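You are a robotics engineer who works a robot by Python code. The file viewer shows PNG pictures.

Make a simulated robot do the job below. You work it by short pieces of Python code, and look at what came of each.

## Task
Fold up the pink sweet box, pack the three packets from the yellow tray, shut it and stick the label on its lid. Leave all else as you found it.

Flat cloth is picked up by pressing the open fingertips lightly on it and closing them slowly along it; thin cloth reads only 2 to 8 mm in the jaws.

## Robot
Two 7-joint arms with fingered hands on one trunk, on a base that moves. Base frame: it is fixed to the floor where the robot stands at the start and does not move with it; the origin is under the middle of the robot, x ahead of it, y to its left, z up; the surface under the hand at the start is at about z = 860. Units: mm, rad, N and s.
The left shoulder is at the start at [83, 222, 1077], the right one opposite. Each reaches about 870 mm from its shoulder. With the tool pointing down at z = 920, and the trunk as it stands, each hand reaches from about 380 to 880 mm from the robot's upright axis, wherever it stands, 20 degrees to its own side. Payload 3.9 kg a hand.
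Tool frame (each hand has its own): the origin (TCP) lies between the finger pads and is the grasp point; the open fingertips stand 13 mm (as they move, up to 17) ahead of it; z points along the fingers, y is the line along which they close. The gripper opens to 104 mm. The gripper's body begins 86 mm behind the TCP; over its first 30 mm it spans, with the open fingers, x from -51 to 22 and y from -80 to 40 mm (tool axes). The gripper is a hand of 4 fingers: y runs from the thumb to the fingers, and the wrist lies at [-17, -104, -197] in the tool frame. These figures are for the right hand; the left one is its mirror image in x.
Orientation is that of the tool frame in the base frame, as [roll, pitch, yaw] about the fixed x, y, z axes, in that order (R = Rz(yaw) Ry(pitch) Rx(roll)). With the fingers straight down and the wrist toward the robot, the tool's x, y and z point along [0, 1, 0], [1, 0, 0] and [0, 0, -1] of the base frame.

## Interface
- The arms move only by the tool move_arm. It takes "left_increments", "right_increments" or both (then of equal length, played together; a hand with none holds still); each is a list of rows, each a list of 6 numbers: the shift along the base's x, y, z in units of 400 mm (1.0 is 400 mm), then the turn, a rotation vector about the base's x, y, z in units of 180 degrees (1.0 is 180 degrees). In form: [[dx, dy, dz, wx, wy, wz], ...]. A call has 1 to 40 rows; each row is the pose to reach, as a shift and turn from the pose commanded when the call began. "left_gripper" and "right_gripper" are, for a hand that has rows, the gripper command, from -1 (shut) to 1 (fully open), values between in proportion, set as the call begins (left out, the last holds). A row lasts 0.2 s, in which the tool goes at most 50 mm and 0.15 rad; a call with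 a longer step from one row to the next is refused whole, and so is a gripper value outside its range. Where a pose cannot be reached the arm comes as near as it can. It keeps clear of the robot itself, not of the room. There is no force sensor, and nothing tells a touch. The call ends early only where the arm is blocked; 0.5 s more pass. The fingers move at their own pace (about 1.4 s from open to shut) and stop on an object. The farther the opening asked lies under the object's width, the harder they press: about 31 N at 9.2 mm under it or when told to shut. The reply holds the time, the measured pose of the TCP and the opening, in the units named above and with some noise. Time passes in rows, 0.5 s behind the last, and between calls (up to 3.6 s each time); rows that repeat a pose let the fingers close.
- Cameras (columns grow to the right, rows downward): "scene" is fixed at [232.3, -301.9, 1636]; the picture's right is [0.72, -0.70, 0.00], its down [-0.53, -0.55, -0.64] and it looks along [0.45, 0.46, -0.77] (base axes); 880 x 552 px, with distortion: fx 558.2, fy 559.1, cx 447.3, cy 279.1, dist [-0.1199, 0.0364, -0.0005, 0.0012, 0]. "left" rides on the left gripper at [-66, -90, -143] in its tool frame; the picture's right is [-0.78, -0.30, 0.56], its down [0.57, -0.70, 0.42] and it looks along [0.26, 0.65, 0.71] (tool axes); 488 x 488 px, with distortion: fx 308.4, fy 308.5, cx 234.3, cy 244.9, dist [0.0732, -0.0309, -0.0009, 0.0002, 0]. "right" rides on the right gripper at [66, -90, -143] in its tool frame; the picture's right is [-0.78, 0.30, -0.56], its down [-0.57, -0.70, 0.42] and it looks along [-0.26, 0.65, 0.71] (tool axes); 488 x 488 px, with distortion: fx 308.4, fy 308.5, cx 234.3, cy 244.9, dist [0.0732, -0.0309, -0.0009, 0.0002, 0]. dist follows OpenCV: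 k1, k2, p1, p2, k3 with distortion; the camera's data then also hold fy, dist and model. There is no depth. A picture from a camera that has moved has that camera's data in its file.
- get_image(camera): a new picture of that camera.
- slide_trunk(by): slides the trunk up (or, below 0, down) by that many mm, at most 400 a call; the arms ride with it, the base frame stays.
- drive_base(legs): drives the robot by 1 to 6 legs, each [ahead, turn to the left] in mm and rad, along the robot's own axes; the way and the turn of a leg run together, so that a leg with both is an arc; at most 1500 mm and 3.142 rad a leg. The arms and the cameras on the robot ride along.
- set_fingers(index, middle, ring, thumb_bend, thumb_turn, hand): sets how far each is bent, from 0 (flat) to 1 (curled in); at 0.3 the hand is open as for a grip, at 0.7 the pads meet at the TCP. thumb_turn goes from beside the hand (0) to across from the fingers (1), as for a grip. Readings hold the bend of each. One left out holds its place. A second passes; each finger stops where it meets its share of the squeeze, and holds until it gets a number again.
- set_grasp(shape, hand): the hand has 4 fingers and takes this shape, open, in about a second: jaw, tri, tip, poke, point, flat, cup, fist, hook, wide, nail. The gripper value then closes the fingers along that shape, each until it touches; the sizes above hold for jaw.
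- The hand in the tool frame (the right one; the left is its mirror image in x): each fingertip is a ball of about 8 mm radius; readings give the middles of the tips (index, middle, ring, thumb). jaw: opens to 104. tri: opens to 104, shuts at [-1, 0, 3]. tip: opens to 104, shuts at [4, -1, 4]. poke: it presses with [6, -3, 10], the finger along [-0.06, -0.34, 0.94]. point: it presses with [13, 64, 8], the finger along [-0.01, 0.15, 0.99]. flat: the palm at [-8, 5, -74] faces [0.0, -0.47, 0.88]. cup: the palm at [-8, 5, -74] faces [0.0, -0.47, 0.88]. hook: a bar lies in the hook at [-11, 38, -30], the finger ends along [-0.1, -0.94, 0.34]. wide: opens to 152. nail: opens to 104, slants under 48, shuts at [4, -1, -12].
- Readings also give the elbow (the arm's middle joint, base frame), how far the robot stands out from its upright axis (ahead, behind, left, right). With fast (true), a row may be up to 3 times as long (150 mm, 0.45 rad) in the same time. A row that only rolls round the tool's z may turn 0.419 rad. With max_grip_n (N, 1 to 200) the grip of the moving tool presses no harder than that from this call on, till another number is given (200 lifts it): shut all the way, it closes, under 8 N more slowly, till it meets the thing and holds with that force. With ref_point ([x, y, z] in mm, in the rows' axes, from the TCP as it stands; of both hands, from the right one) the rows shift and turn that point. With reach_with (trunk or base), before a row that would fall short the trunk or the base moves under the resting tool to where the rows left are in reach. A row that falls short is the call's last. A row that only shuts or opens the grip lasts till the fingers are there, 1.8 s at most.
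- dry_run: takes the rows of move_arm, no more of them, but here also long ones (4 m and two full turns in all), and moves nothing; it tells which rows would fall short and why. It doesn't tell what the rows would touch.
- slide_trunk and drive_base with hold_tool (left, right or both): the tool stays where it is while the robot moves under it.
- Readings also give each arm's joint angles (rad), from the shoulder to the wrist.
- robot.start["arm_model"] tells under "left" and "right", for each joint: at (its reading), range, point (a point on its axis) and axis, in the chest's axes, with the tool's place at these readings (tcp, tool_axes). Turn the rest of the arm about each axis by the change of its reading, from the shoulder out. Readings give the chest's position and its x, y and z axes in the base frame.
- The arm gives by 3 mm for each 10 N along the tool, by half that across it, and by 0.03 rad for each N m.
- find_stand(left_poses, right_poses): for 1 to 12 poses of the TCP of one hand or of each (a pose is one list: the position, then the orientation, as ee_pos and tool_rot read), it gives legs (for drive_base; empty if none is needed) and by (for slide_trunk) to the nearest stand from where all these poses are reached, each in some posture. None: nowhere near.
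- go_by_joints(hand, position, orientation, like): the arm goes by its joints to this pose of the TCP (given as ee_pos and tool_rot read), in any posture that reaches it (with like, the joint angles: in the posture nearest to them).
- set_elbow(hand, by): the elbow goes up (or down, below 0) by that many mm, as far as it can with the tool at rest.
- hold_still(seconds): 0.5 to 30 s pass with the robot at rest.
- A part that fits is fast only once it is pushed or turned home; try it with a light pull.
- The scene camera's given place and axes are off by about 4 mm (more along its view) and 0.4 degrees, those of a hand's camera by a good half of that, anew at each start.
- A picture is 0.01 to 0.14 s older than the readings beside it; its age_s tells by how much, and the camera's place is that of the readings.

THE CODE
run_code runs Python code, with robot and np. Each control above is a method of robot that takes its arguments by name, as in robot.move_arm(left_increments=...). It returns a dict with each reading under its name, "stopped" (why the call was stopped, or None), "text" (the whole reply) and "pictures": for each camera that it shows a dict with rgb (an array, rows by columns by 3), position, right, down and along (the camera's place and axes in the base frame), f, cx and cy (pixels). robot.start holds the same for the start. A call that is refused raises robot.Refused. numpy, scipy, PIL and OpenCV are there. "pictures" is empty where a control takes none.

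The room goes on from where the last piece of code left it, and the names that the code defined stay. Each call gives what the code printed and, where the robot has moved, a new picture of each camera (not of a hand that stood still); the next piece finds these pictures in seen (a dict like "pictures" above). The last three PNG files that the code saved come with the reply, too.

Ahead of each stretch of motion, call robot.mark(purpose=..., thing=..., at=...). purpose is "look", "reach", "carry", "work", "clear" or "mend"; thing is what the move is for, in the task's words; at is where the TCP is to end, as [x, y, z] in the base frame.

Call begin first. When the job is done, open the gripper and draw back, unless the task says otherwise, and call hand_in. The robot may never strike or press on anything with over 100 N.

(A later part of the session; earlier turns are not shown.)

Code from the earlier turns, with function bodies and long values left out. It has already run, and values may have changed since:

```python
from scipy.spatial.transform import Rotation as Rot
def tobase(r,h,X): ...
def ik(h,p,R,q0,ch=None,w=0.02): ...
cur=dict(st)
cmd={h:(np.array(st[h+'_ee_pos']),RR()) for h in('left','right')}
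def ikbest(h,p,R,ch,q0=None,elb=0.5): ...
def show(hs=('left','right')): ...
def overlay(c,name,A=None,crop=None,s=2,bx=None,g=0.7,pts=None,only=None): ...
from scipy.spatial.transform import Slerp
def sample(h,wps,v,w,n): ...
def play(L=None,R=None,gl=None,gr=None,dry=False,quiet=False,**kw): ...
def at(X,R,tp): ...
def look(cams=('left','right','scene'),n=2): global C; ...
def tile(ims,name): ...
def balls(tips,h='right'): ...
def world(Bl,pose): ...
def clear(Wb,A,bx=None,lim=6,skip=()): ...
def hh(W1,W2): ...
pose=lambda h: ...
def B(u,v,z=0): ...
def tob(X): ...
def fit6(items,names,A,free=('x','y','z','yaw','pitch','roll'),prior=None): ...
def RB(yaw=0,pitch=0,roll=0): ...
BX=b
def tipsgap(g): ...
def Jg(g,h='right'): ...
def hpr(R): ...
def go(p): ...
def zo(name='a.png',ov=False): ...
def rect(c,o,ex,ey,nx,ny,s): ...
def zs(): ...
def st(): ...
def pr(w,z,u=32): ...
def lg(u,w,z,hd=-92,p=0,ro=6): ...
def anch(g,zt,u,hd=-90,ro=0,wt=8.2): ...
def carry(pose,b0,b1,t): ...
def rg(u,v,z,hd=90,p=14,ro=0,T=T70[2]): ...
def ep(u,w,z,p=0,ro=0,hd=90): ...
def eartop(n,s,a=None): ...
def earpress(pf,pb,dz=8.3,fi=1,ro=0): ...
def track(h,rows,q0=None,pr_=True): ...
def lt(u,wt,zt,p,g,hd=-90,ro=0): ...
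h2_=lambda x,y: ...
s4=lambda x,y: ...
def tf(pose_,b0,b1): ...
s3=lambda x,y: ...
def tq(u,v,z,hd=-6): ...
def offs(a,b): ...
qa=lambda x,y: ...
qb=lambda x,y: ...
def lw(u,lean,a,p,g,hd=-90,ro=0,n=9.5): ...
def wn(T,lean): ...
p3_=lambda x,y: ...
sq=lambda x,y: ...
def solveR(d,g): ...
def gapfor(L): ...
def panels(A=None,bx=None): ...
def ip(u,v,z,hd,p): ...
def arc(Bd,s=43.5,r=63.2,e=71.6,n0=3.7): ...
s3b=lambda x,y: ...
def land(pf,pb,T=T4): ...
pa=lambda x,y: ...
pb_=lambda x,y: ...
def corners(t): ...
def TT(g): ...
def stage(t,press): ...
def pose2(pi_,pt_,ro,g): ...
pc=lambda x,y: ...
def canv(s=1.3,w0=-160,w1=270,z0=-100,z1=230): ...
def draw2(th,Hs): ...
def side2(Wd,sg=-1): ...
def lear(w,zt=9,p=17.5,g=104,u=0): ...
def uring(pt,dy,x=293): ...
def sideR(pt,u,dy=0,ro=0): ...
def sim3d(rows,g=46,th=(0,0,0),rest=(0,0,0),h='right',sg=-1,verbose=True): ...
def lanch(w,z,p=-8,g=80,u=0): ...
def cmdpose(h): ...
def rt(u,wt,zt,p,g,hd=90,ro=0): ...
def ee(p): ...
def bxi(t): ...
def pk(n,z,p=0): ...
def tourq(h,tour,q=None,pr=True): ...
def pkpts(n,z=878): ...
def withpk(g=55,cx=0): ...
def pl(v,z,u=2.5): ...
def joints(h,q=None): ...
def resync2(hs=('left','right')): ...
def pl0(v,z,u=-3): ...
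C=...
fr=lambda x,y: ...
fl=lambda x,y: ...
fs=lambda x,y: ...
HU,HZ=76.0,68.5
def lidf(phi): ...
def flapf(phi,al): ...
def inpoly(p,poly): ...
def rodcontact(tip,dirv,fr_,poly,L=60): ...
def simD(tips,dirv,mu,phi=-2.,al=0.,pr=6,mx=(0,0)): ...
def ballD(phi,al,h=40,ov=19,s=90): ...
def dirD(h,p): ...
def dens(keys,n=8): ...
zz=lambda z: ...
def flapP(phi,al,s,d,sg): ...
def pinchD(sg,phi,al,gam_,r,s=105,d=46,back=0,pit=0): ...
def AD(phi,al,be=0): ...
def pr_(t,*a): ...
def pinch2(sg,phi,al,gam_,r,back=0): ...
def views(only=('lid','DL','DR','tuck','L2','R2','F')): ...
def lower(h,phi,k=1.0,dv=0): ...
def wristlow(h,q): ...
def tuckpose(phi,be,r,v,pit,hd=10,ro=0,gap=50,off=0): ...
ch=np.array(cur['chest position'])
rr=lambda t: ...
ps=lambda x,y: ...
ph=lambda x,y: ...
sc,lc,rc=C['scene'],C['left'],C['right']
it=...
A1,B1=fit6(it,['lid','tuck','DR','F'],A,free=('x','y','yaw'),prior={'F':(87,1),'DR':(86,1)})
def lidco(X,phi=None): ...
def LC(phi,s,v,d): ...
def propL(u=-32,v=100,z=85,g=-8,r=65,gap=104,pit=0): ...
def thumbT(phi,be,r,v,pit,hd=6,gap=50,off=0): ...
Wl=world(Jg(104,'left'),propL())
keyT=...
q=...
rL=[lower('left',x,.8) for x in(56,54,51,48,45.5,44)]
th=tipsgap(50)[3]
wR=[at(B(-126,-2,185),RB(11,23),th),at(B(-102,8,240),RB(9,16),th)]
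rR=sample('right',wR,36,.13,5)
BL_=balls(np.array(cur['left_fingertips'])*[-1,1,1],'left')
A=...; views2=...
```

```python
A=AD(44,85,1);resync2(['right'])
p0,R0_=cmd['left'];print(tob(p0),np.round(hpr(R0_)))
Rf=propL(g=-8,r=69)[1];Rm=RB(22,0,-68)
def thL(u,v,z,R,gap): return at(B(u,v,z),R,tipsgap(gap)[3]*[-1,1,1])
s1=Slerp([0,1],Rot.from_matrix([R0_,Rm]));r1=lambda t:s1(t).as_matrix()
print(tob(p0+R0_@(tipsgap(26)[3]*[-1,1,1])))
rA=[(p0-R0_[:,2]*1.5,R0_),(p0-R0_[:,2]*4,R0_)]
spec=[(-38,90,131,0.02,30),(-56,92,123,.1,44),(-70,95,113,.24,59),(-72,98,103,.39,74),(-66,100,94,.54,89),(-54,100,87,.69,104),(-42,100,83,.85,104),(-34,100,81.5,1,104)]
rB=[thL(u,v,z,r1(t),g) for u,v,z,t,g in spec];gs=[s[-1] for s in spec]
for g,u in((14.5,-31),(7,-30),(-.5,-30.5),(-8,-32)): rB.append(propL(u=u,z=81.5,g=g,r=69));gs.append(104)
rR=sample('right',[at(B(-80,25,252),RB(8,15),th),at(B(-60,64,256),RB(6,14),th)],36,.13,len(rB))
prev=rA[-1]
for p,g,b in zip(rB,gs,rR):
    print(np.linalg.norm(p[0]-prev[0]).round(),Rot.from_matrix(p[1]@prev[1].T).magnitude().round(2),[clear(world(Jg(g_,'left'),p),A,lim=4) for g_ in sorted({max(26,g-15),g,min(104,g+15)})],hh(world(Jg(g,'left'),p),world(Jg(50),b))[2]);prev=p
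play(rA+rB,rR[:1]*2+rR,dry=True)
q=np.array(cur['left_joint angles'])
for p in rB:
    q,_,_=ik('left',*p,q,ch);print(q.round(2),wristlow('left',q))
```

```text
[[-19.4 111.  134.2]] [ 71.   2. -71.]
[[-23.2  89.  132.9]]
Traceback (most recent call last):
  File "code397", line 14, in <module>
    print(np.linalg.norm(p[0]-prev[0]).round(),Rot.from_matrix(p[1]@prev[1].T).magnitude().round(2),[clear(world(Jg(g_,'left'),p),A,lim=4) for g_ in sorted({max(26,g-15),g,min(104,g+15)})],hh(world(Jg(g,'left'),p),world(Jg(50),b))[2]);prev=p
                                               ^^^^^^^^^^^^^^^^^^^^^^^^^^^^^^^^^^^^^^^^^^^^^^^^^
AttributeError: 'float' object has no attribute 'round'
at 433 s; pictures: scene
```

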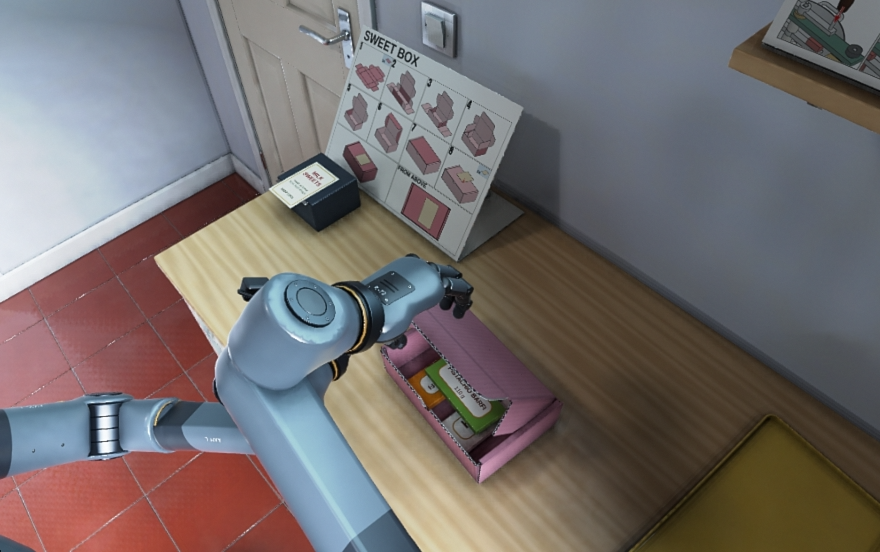

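```python
prev=rA[-1]
for p,g,b in zip(rB,gs,rR):
    print(round(np.linalg.norm(p[0]-prev[0])),round(Rot.from_matrix(p[1]@prev[1].T).magnitude(),2),[clear(world(Jg(g_,'left'),p),A,lim=4) for g_ in sorted({max(26,g-15),g,min(104,g+15)})],hh(world(Jg(g,'left'),p),world(Jg(50),b))[2]);prev=p
play(rA+rB,rR[:1]*2+rR,dry=True)
q=np.array(cur['left_joint angles'])
for p in rB:
    q,_,_=ik('left',*p,q,ch);print(q.round(2),wristlow('left',q))
```

```text
11 0.02 [{}, {}, {}] 50.7
18 0.07 [{'DL': ('thumbT', 2.4)}, {}, {}] 78.6
14 0.12 [{}, {}, {}] 106.8
14 0.13 [{}, {}, {}] 124.6
19 0.13 [{}, {}, {}] 133.7
24 0.13 [{}, {}] 134.9
19 0.14 [{'DL': ('thumb2', 2.0)}, {}] 135.1
14 0.13 [{'DL': ('thumb2', -3.6)}, {'DL': ('thumb2', 0.2)}] 134.9
9 0.13 [{'L1': ('middleT', 3.0), 'DL': ('thumb2', -6.4)}, {'DL': ('thumb2', -2.4)}] 138.7
8 0.13 [{'B': ('middleT', -3.5), 'lid': ('middleT', 3.1), 'BL': ('middleT', -2.4), 'L1': ('middleT', -1.6), 'L2': ('middleT', 1.1), 'L3': ('middleT', 1.8), 'DL': ('thumb2', -7.5)}, {'B': ('middleT', 3.6), 'DL': ('thumb2', -3.8)}] 139.4
8 0.13 [{'B': ('middleT', -3.7), 'lid': ('middleT', -3.7), 'BL': ('ringT', -2.5), 'L1': ('ring2', 0.1), 'L3': ('ringT', 2.9), 'DL': ('thumb2', -7.3)}, {'B': ('middleT', 3.4), 'lid': ('middleT', 3.4), 'DL': ('thumb2', -4.1)}] 139.2
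8 0.13 [{'B': ('middleT', -6.1), 'lid': ('middleT', -6.1), 'BL': ('ring2', 1.8), 'L1': ('ring1', 3.4), 'DL': ('thumb2', -6.6)}, {'B': ('middleT', 0.9), 'lid': ('middleT', 0.9), 'DL': ('thumb2', -4.3)}] 137.9
every row is in reach
[ 0.46  0.38 -0.7   1.87 -0.58 -1.31  2.49] (np.float64(81.8), array([ 302.,   70., 1040.]))
[ 0.39  0.45 -0.68  1.95 -0.53 -1.24  2.47] (np.float64(75.1), array([ 289.,   95., 1033.]))
[ 0.32  0.55 -0.65  2.01 -0.43 -1.09  2.43] (np.float64(67.5), array([ 285.,  131., 1025.]))
[ 0.31  0.64 -0.62  2.   -0.3  -0.91  2.38] (np.float64(60.3), array([ 298.,  164., 1016.]))
[ 0.35  0.72 -0.62  1.93 -0.15 -0.73  2.33] (np.float64(54.3), array([ 324.,  192., 1009.]))
[ 0.45  0.79 -0.67  1.82  0.03 -0.55  2.26] (np.float64(50.9), array([ 360.,  214., 1003.]))
[ 0.58  0.88 -0.79  1.72  0.22 -0.37  2.18] (np.float64(51.5), array([ 393.,  230., 1001.]))
[ 0.77  0.97 -1.    1.63  0.42 -0.18  2.14] (np.float64(53.5), array([ 424.,  242., 1001.]))
[ 0.97  1.01 -1.26  1.51  0.5   0.06  2.19] (np.float64(48.2), array([450., 254., 998.]))
[ 1.14  0.99 -1.5   1.37  0.47  0.3   2.31] (np.float64(43.9), array([475., 261., 998.]))
[ 1.24  0.92 -1.64  1.2   0.43  0.52  2.4 ] (np.float64(41.5), array([500., 266., 998.]))
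[ 1.29  0.82 -1.74  1.01  0.4   0.73  2.46] (np.float64(40.4), array([524., 267., 998.]))
at 433 s; pictures: scene
```

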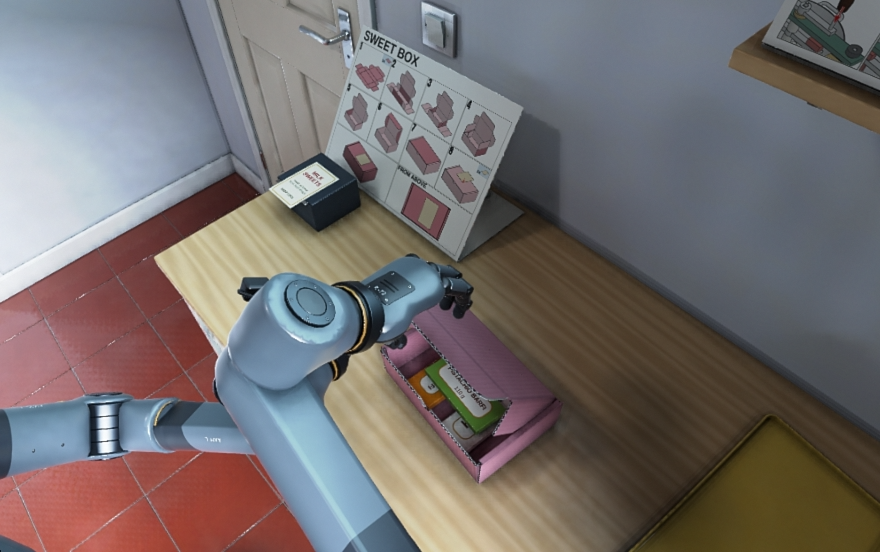

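```python
robot.mark(purpose='reach',thing='prop under the left dust flap, fingers behind the box',at=[float(x) for x in rB[-1][0]])
play(rA,None,gl=26,max_grip_n=20,quiet=True);print(cur['left_finger_gap'])
rR=sample('right',[at(B(-80,25,252),RB(8,15),th),at(B(-62,64,256),RB(6,14),th)],36,.13,7)
play(rB[:7],rR,gl=104)
look();views2();print(tob(tobase(cur,'left',cur['left_fingertips'])).tolist(),wristlow('left',None))
```

```text
3.8
t 435.9 stopped None chest [-139.9, 0.1, 1133.6]
left [562.1, 96.0, 947.4] err [-1.8 -0.7  1.3] [-0.    -0.002 -0.002] gap 95.3 jaw q [0.56, 0.87, -0.76, 1.73, 0.25, -0.38, 2.13]
    tips [[-12.1, 54.3, 3.8], [10.8, 59.1, 3.8], [34.4, 58.6, 1.3], [0.4, -59.7, 1.1]] bend [0.33, 0.3, 0.3, 0.36, 0.98]
    base [[615.1, 109.9, 957.6], [616.4, 119.5, 936.4], [611.8, 129.5, 915.3], [507.5, 71.9, 946.2]]
right [517.9, 37.1, 1129.5] err [ 0.2 -1.4 -0.1] [ 0.003  0.003 -0.006] gap 49.6 jaw q [1.45, 0.54, -0.94, 1.64, 0.68, -1.62, 1.21]
    tips [[9.8, 33.1, 4.5], [-11.3, 32.6, 3.9], [-31.8, 33.5, 1.0], [0.1, -34.1, 3.4]] bend [0.5, 0.51, 0.51, 0.5, 1.0]
    base [[551.3, 46.4, 1133.1], [550.3, 25.3, 1133.5], [550.2, 4.8, 1136.4], [485.6, 37.7, 1118.0]]
[[59.1, 149.4, 95.2], [59.3, 159.1, 74.0], [53.6, 168.5, 52.9], [-43.5, 99.4, 83.8]] (np.float64(55.8), array([ 392.,  230., 1003.]))
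at 437 s; pictures: scene, right, left, s.png, a.png
```

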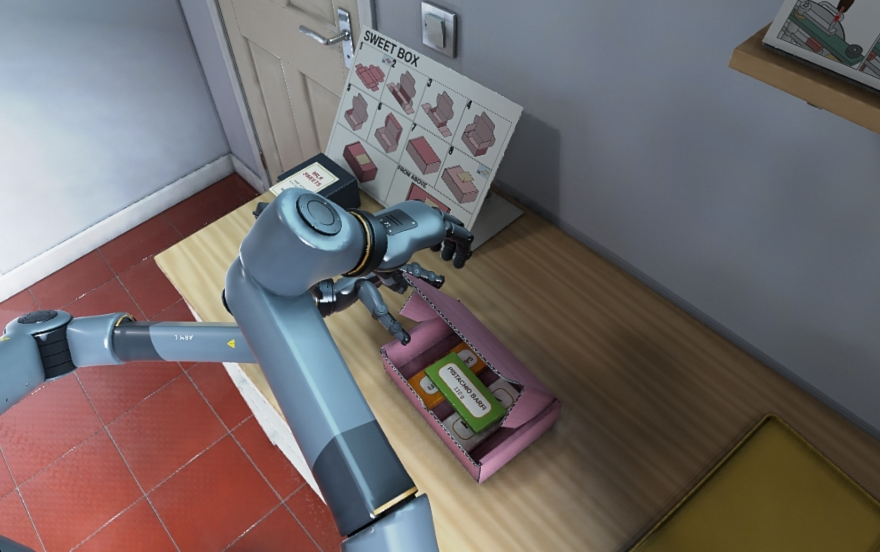

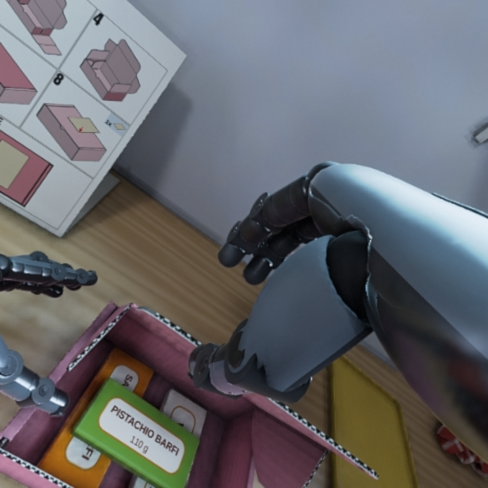

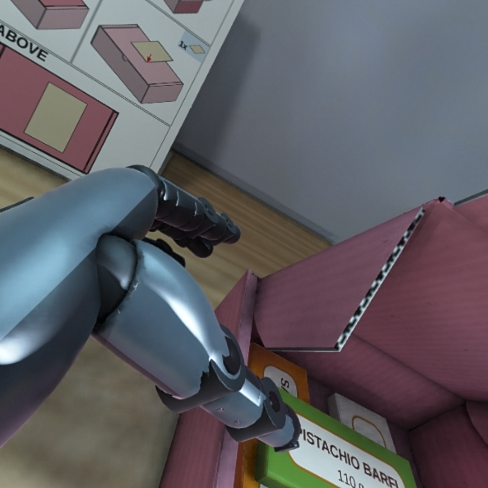

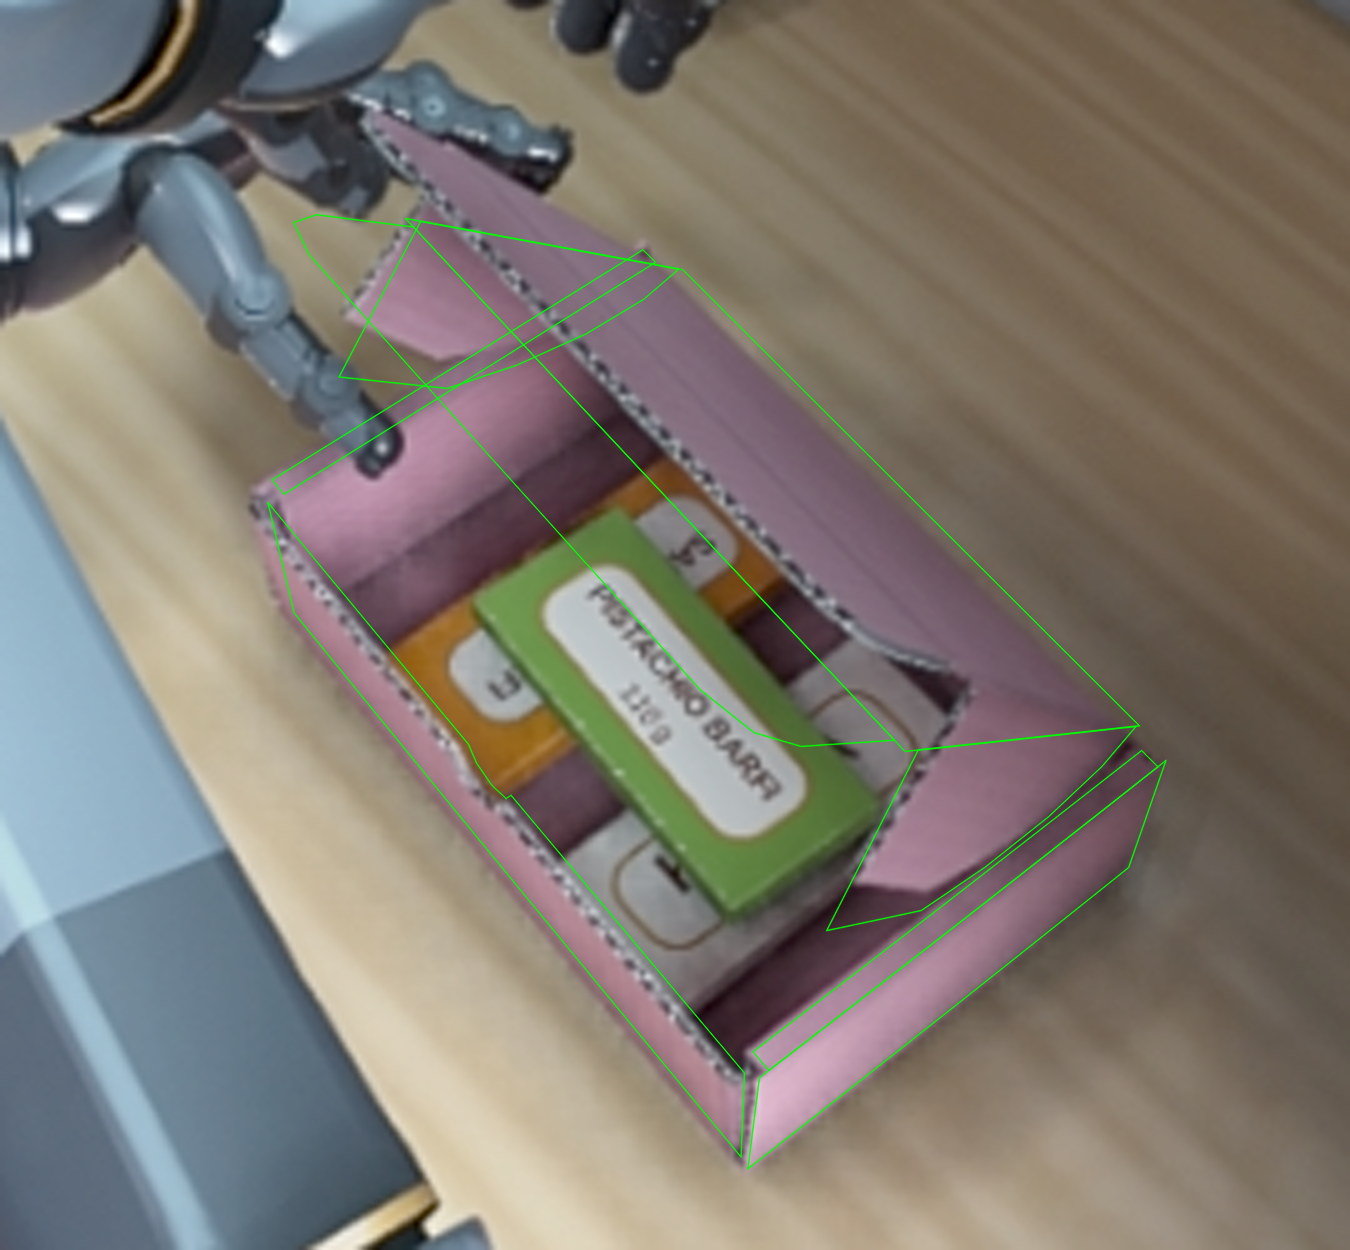

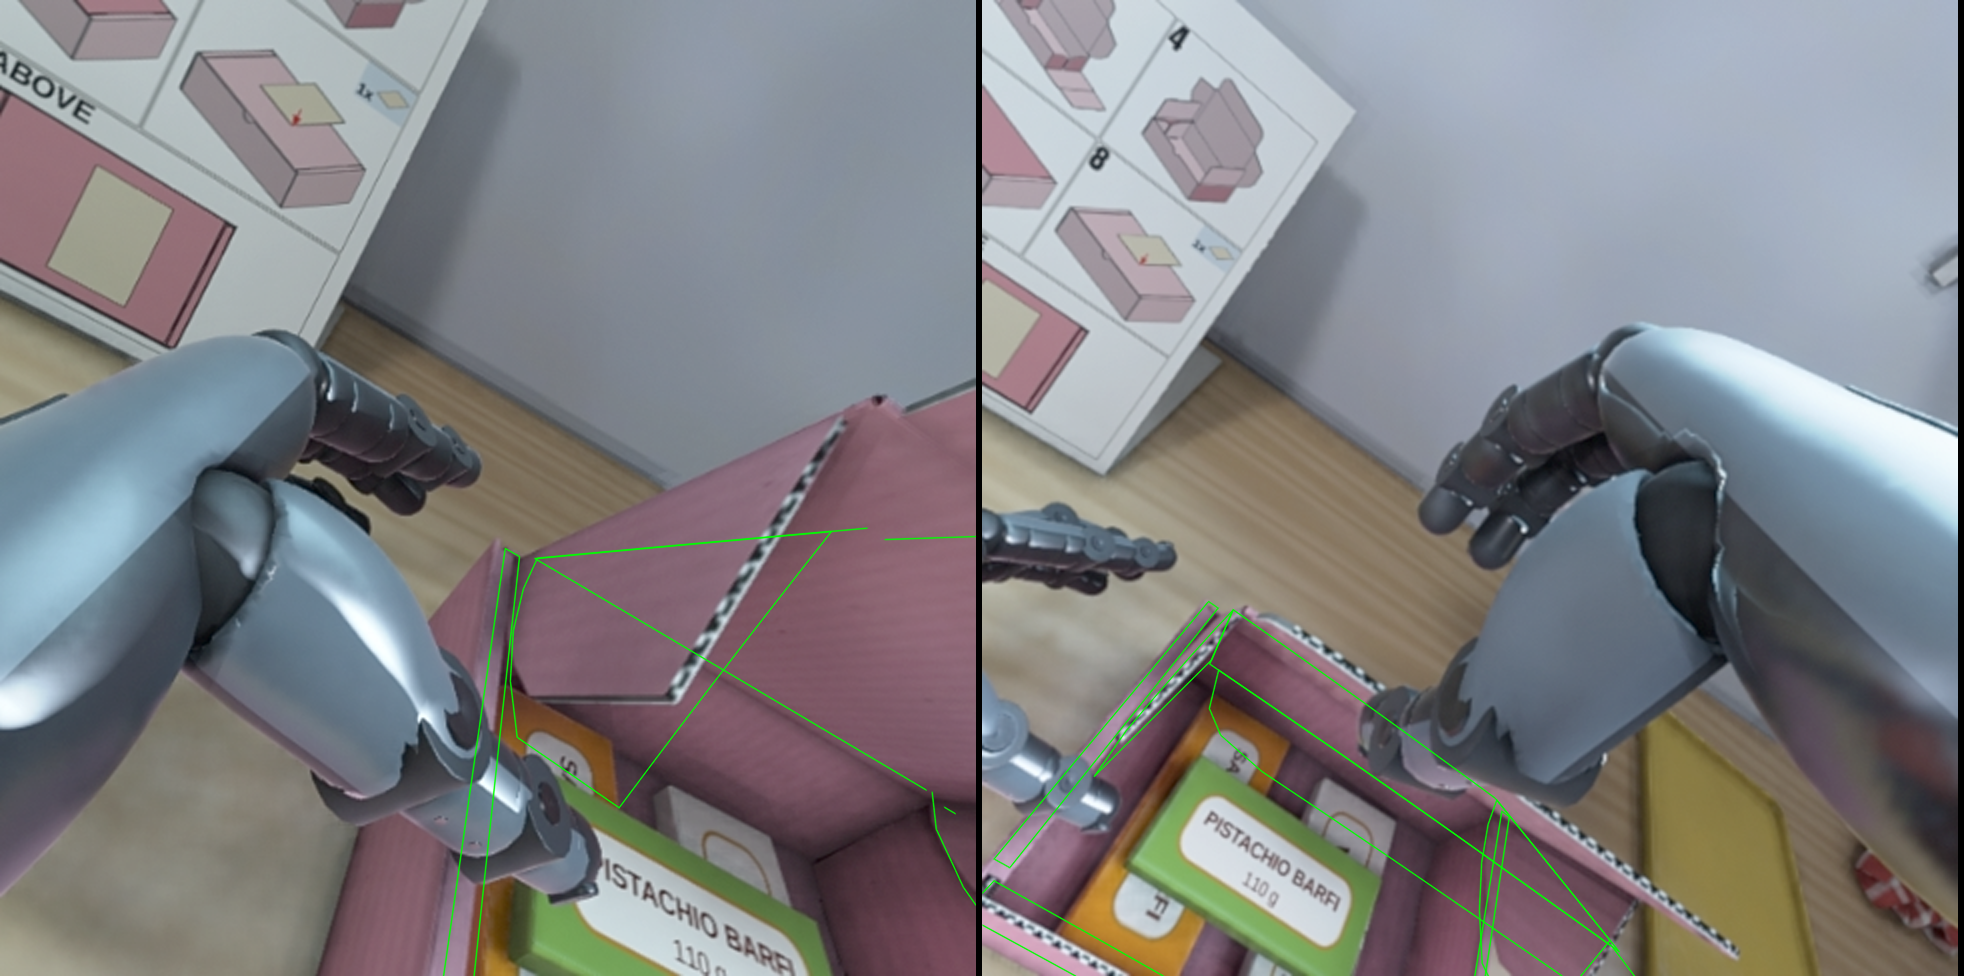

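```python
sc,lc,rc=C['scene'],C['left'],C['right'];L8=lc['raw']
it=[(sc,'R1',0,ps(748,1168)),(sc,'R1',2,ps(1166,762)),(sc,'F',8,ps(748,1076)),(sc,'DR',5,ps(858,884)),(sc,'DL',5,ps(348,317)),(sc,'DL',4,ps(440,358)),(sc,'L1',2,ps(648,248)),(sc,'L1',1,ps(270,482)),
(lc,'L1',2,ph(502,545)),(lc,'DL',5,ph(680,700)),(lc,'lid',2,ph(884,406)),(rc,'DL',5,ph(1122-982,745)),(rc,'DR',6,ph(1630-982,903))]
A1,B1=fit6(it,['lid','DL','DR'],dict(A,tuck=0),free=('x','y','yaw'))
BX.update(B1);A=A1;views2()
print(tob(tobase(cur,'left',cur['left_fingertips'])).tolist())
```

```text
{'lid': 36.8, 'DL': 85.0, 'DR': 81.6} {'x': 538.5, 'y': -30.1, 'z': 862.4, 'yaw': -7.0, 'pitch': 0.0, 'roll': 0.0} res [2.2 1.7 3.3 0.2 1.4 1.7 1.1 2.4 1.6 3.  3.9 6.6 7. ]
[[59.1, 148.2, 95.2], [59.2, 157.9, 74.0], [53.4, 167.2, 52.9], [-43.2, 97.4, 83.8]]
at 437 s; pictures: s.png, a.png
```

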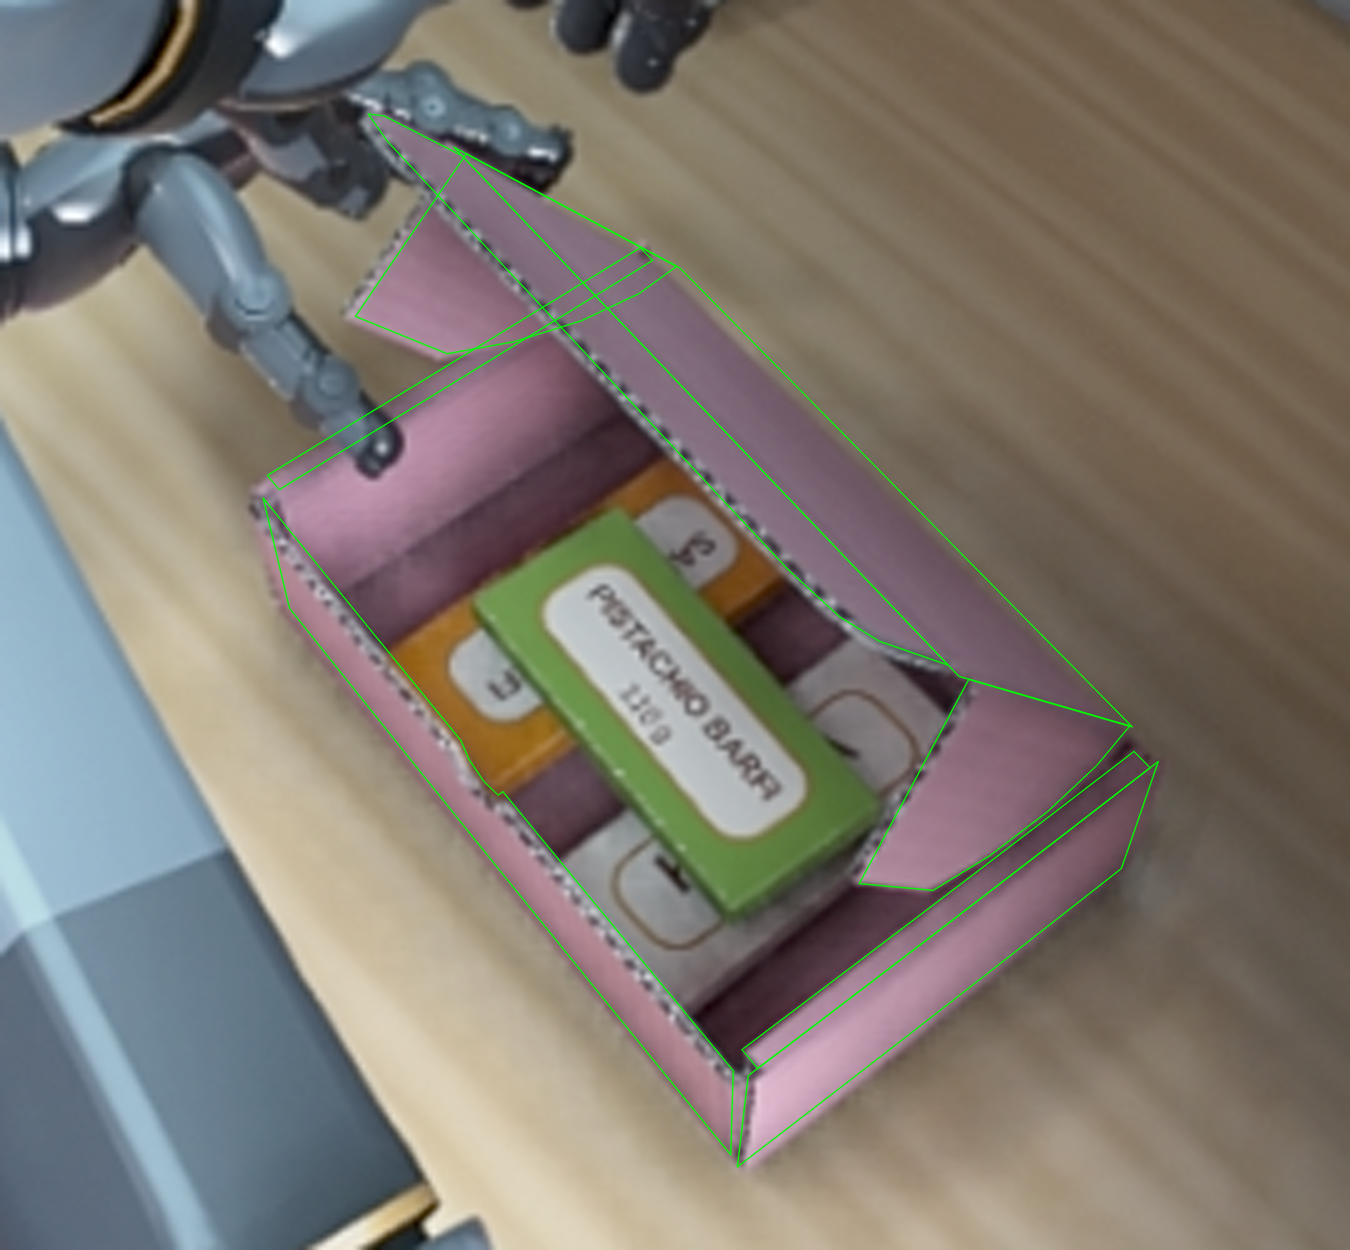

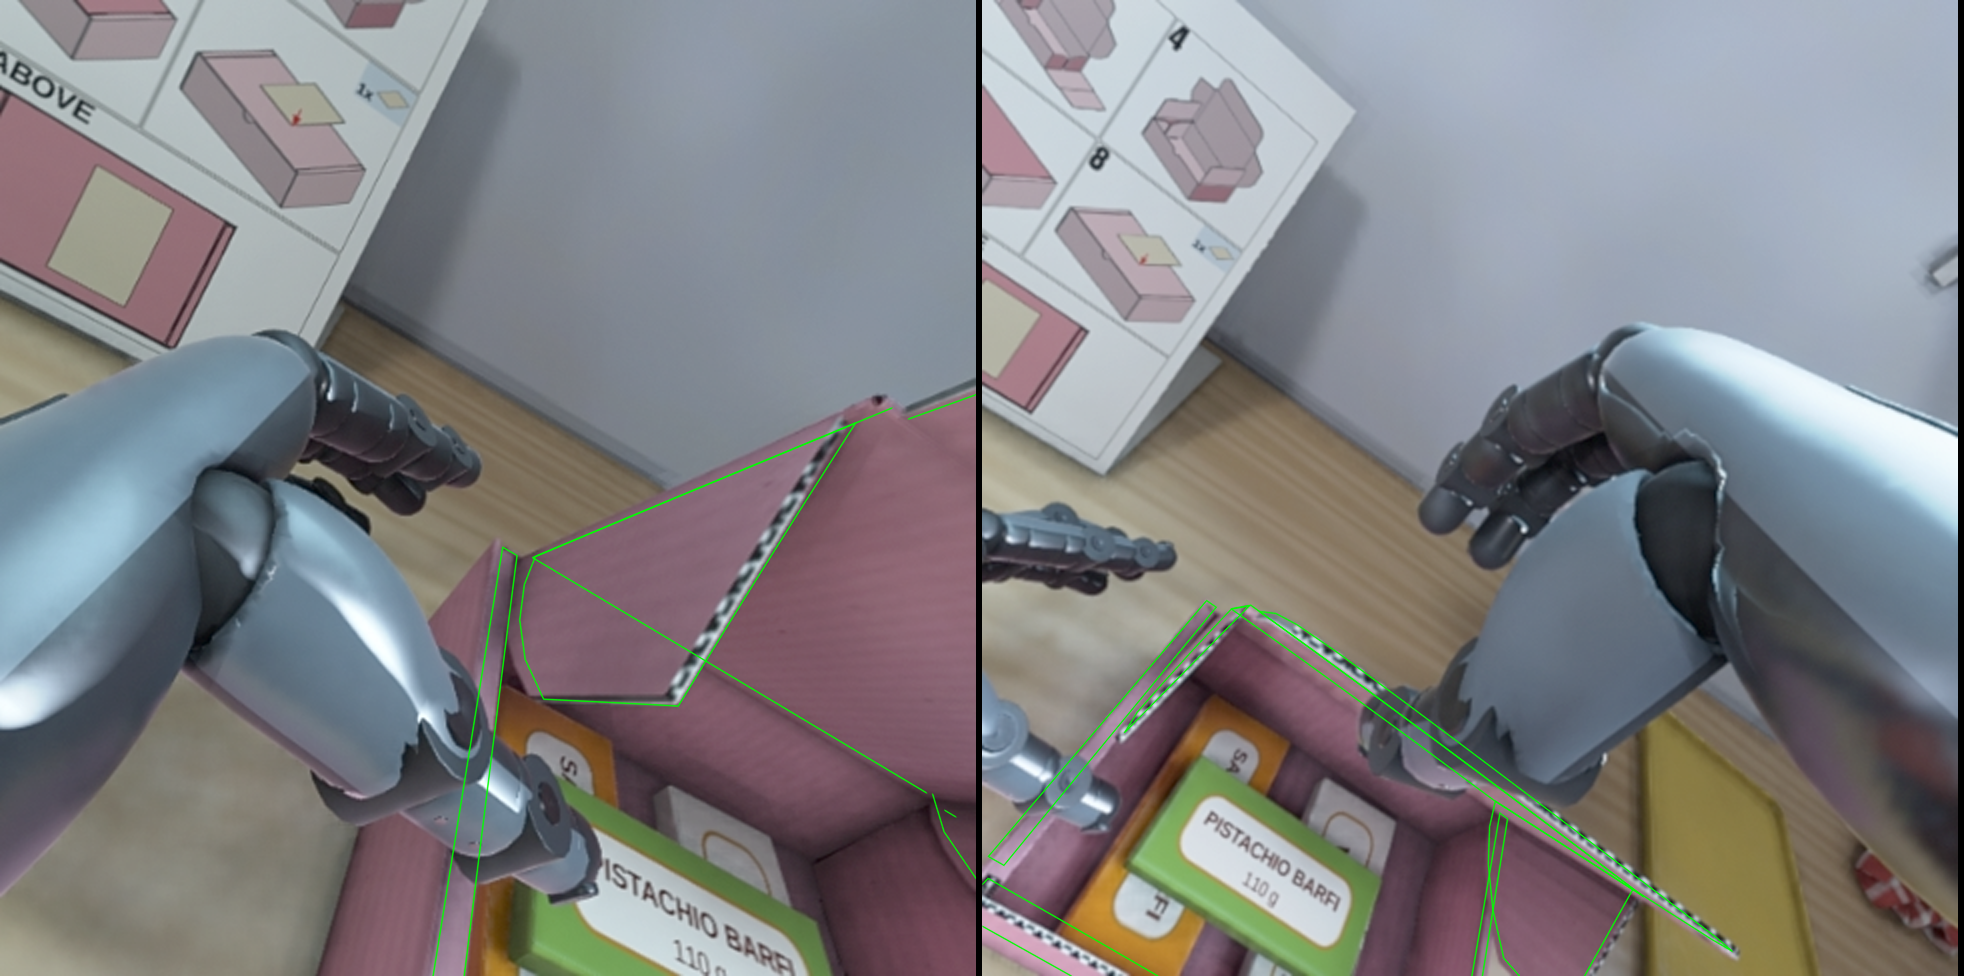

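```python
BX.update(x=539.0,y=-31.2,yaw=-6.6);A=AD(34.5,84,0)
rL=[propL(u=u,z=z,g=g,r=69) for g,u,z in((23,-35,82),(16.5,-30,81.5),(10,-28,81.5),(4,-28.5,81.5),(-2,-30,81.5))]
rR=sample('right',[at(B(-40,67,262),RB(6,14),th),thumbT(34.5,0,54,68,14,off=9)],36,.13,5)
print([clear(world(Jg(104,'left'),p),A,lim=6) for p in rL],[clear(world(Jg(50),p),A,lim=10) for p in rR])
if play(rL,rR,dry=True):
    robot.mark(purpose='reach',thing='prop under the left dust flap, right thumb to the tuck',at=[float(x) for x in rL[-1][0]])
    play(rL,rR);look();views2();print(tob(tobase(cur,'left',cur['left_fingertips'])).tolist(),wristlow('left',None),lidco(tobase(cur,'right',cur['right_fingertips'])).tolist())
```

```text
[{}, {'L2': ('thumb2', 5.6), 'L3': ('thumb2', 5.6)}, {'L2': ('thumb2', 5.6), 'L3': ('thumb2', 5.6)}, {'B': ('middleT', 4.9), 'BL': ('middleT', 5.7), 'L2': ('thumb2', 5.6), 'L3': ('thumb2', 5.6)}, {'B': ('middleT', 3.8), 'lid': ('middleT', 3.8), 'BL': ('ringT', 5.5), 'L2': ('thumb2', 5.6), 'L3': ('thumb2', 5.6)}] [{}, {}, {'tuck': ('thumbT', 8.6)}, {'tuck': ('thumbT', 7.5)}, {'tuck': ('thumb2', 8.6)}]
every row is in reach
t 440.7 stopped None chest [-138.8, -0.9, 1132.9]
left [580.0, 63.7, 943.9] err [-0.2  0.2 -0.4] [ 0.001  0.008 -0.002] gap 95.5 jaw q [1.39, 0.91, -1.88, 1.21, 0.7, 0.59, 2.27]
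    tips [[-12.1, 54.3, 3.8], [10.8, 59.1, 3.8], [34.4, 58.6, 1.3], [0.4, -59.7, 1.1]] bend [0.32, 0.3, 0.3, 0.36, 0.98]
    base [[632.6, 47.7, 953.4], [638.4, 55.1, 932.0], [639.4, 65.9, 910.9], [520.9, 71.9, 943.6]]
right [557.2, 37.7, 1117.7] err [-1.1 -0.7 -0.3] [ 0.001  0.007 -0.005] gap 49.6 jaw q [1.46, 0.49, -0.96, 1.48, 0.67, -1.52, 1.16]
    tips [[9.8, 33.1, 4.5], [-11.3, 32.6, 3.9], [-31.8, 33.5, 1.0], [0.1, -34.1, 3.4]] bend [0.5, 0.51, 0.51, 0.5, 1.0]
    base [[590.6, 47.0, 1121.1], [589.6, 25.9, 1121.6], [589.5, 5.4, 1124.6], [524.9, 38.3, 1106.4]]
[[83.9, 89.1, 91.0], [88.8, 97.1, 69.6], [88.5, 108.0, 48.5], [-29.9, 100.3, 81.2]] (np.float64(48.3), array([ 506.,  266., 1000.])) [[175.8, 83.6, -80.0], [175.5, 62.5, -81.4], [176.7, 42.1, -84.9], [200.1, 67.4, -18.6]]
at 442 s; pictures: scene, right, left, s.png, a.png
```

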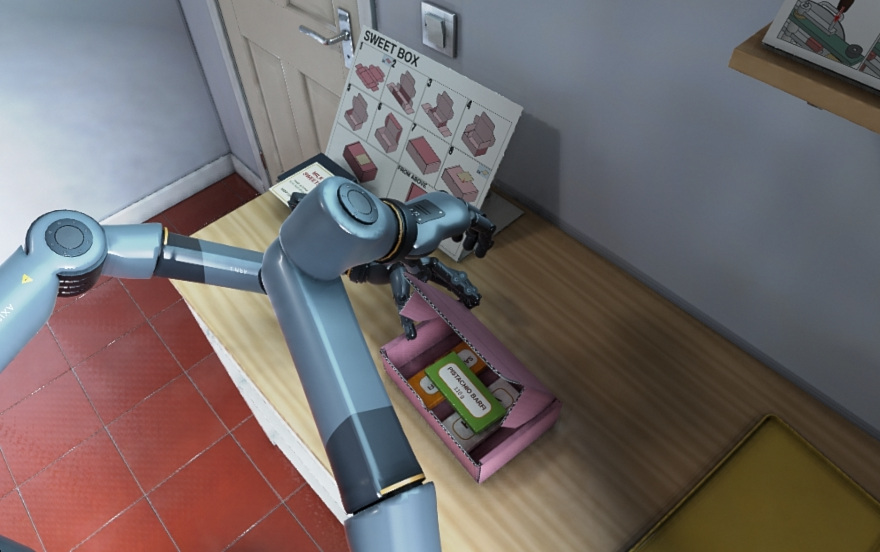

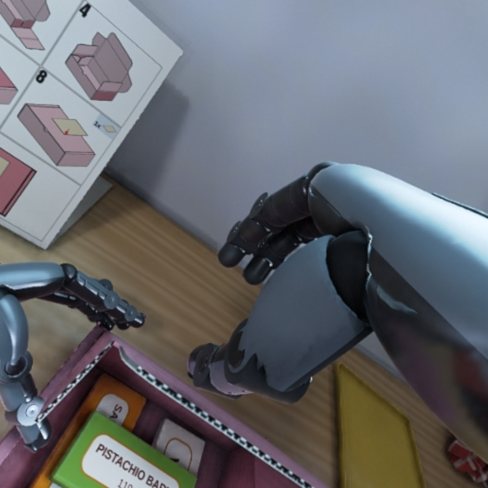

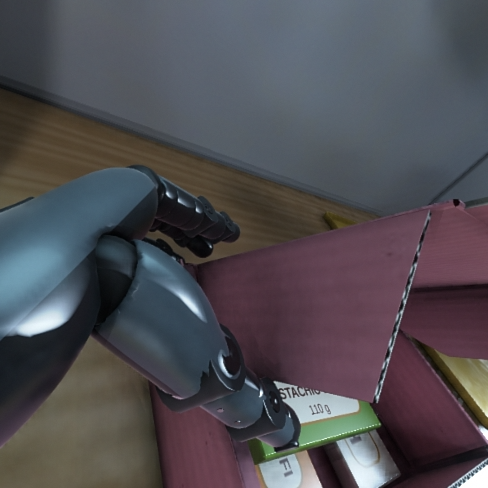

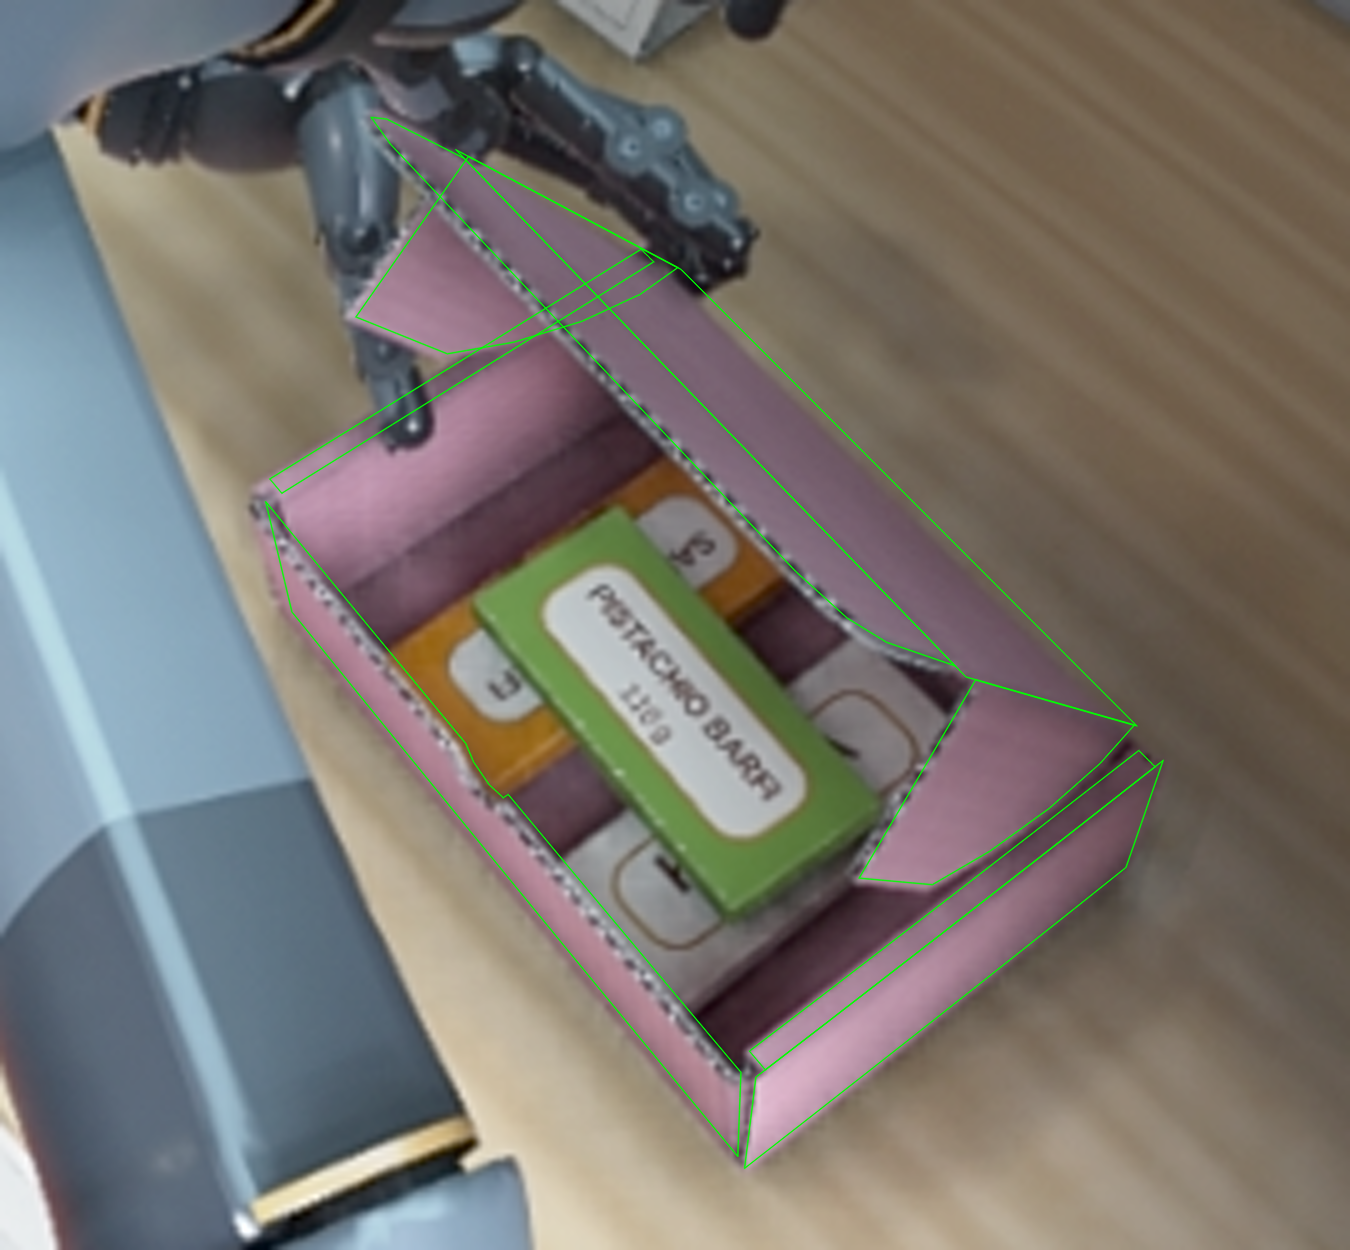

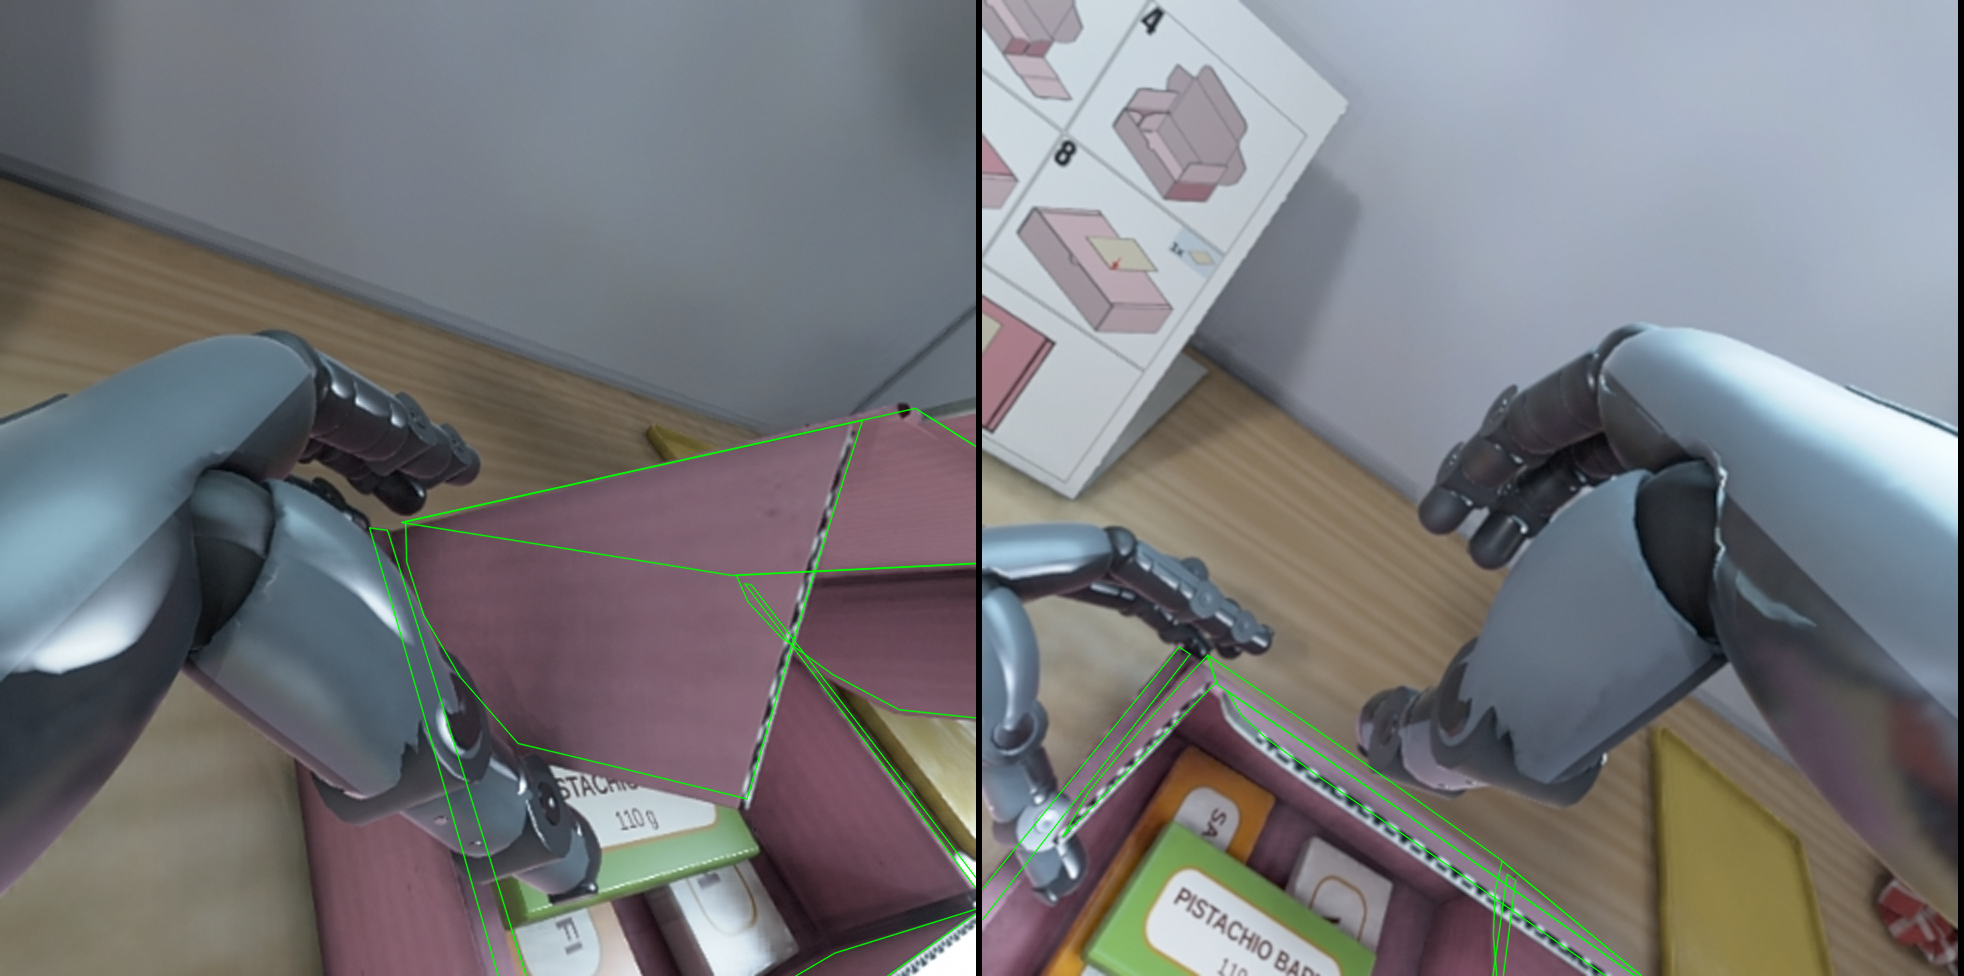

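```python
WLp=world(balls(np.array(cur['left_fingertips'])*[-1,1,1],'left'),pose('left'))
print([(f,clear(WLp,AD(f,85),lim=10).get('DL')) for f in(39,41,42,43,44)])
PH=42
kk=[(35,0,54,68,14),(38.5,2,54,68,14),(PH,6,54,68,14),(PH,18,53,68,14),(PH,31,52,68,14),(PH,44,50,68,13.5),(PH,57,48,68,13),(PH,70,46,68,12.5)]
rR=[thumbT(*k) for k in kk]
if play(None,rR,dry=True):
    robot.mark(purpose='work',thing='fold the tuck flap',at=[float(x) for x in thumbT(PH,112,37,68,10)[0]])
    play(None,rR);look();A=AD(PH,85,70);views2();show(['left']);print(lidco(tobase(cur,'right',cur['right_fingertips'])).tolist())
```

```text
[(39, ('thumb2', 1.0)), (41, ('thumb2', -1.3)), (42, ('thumb2', -2.4)), (43, ('thumb2', -3.3)), (44, ('thumb2', -4.5))]
every row is in reach
t 445.7 stopped None chest [-139.1, -0.4, 1132.5]
right [511.5, 43.0, 1041.7] err [-0.4 -0.9 -0.6] [ 0.001 -0.    -0.002] gap 51.5 jaw q [1.32, 0.54, -1.04, 1.7, 0.58, -1.56, 1.31]
    tips [[9.8, 33.1, 4.5], [-11.3, 32.6, 3.9], [-31.8, 33.5, 1.0], [0.1, -36.1, 3.0]] bend [0.5, 0.51, 0.51, 0.5, 1.0]
    base [[544.9, 52.4, 1044.5], [544.0, 31.3, 1045.0], [544.0, 10.8, 1048.0], [476.9, 43.6, 1030.9]]
t 445.7 stopped None chest [-139.1, -0.4, 1132.5]
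left [580.0, 66.1, 946.0] err [-0.2  2.6  1.7] [-0.001 -0.002 -0.006] gap 92.9 jaw q [1.39, 0.91, -1.88, 1.21, 0.7, 0.59, 2.26]
    tips [[-12.1, 57.0, 2.9], [9.8, 59.9, 3.1], [35.2, 61.6, 0.5], [-3.1, -57.8, 1.3]] bend [0.31, 0.3, 0.29, 0.39, 0.96]
    base [[635.2, 50.3, 956.4], [639.3, 57.4, 935.8], [642.8, 68.5, 913.1], [522.5, 72.8, 948.3]]
[[137.8, 83.7, -16.8], [137.1, 62.6, -18.2], [137.7, 42.3, -22.0], [172.2, 67.1, 41.8]]
at 446 s; pictures: scene, right, s.png, a.png
```

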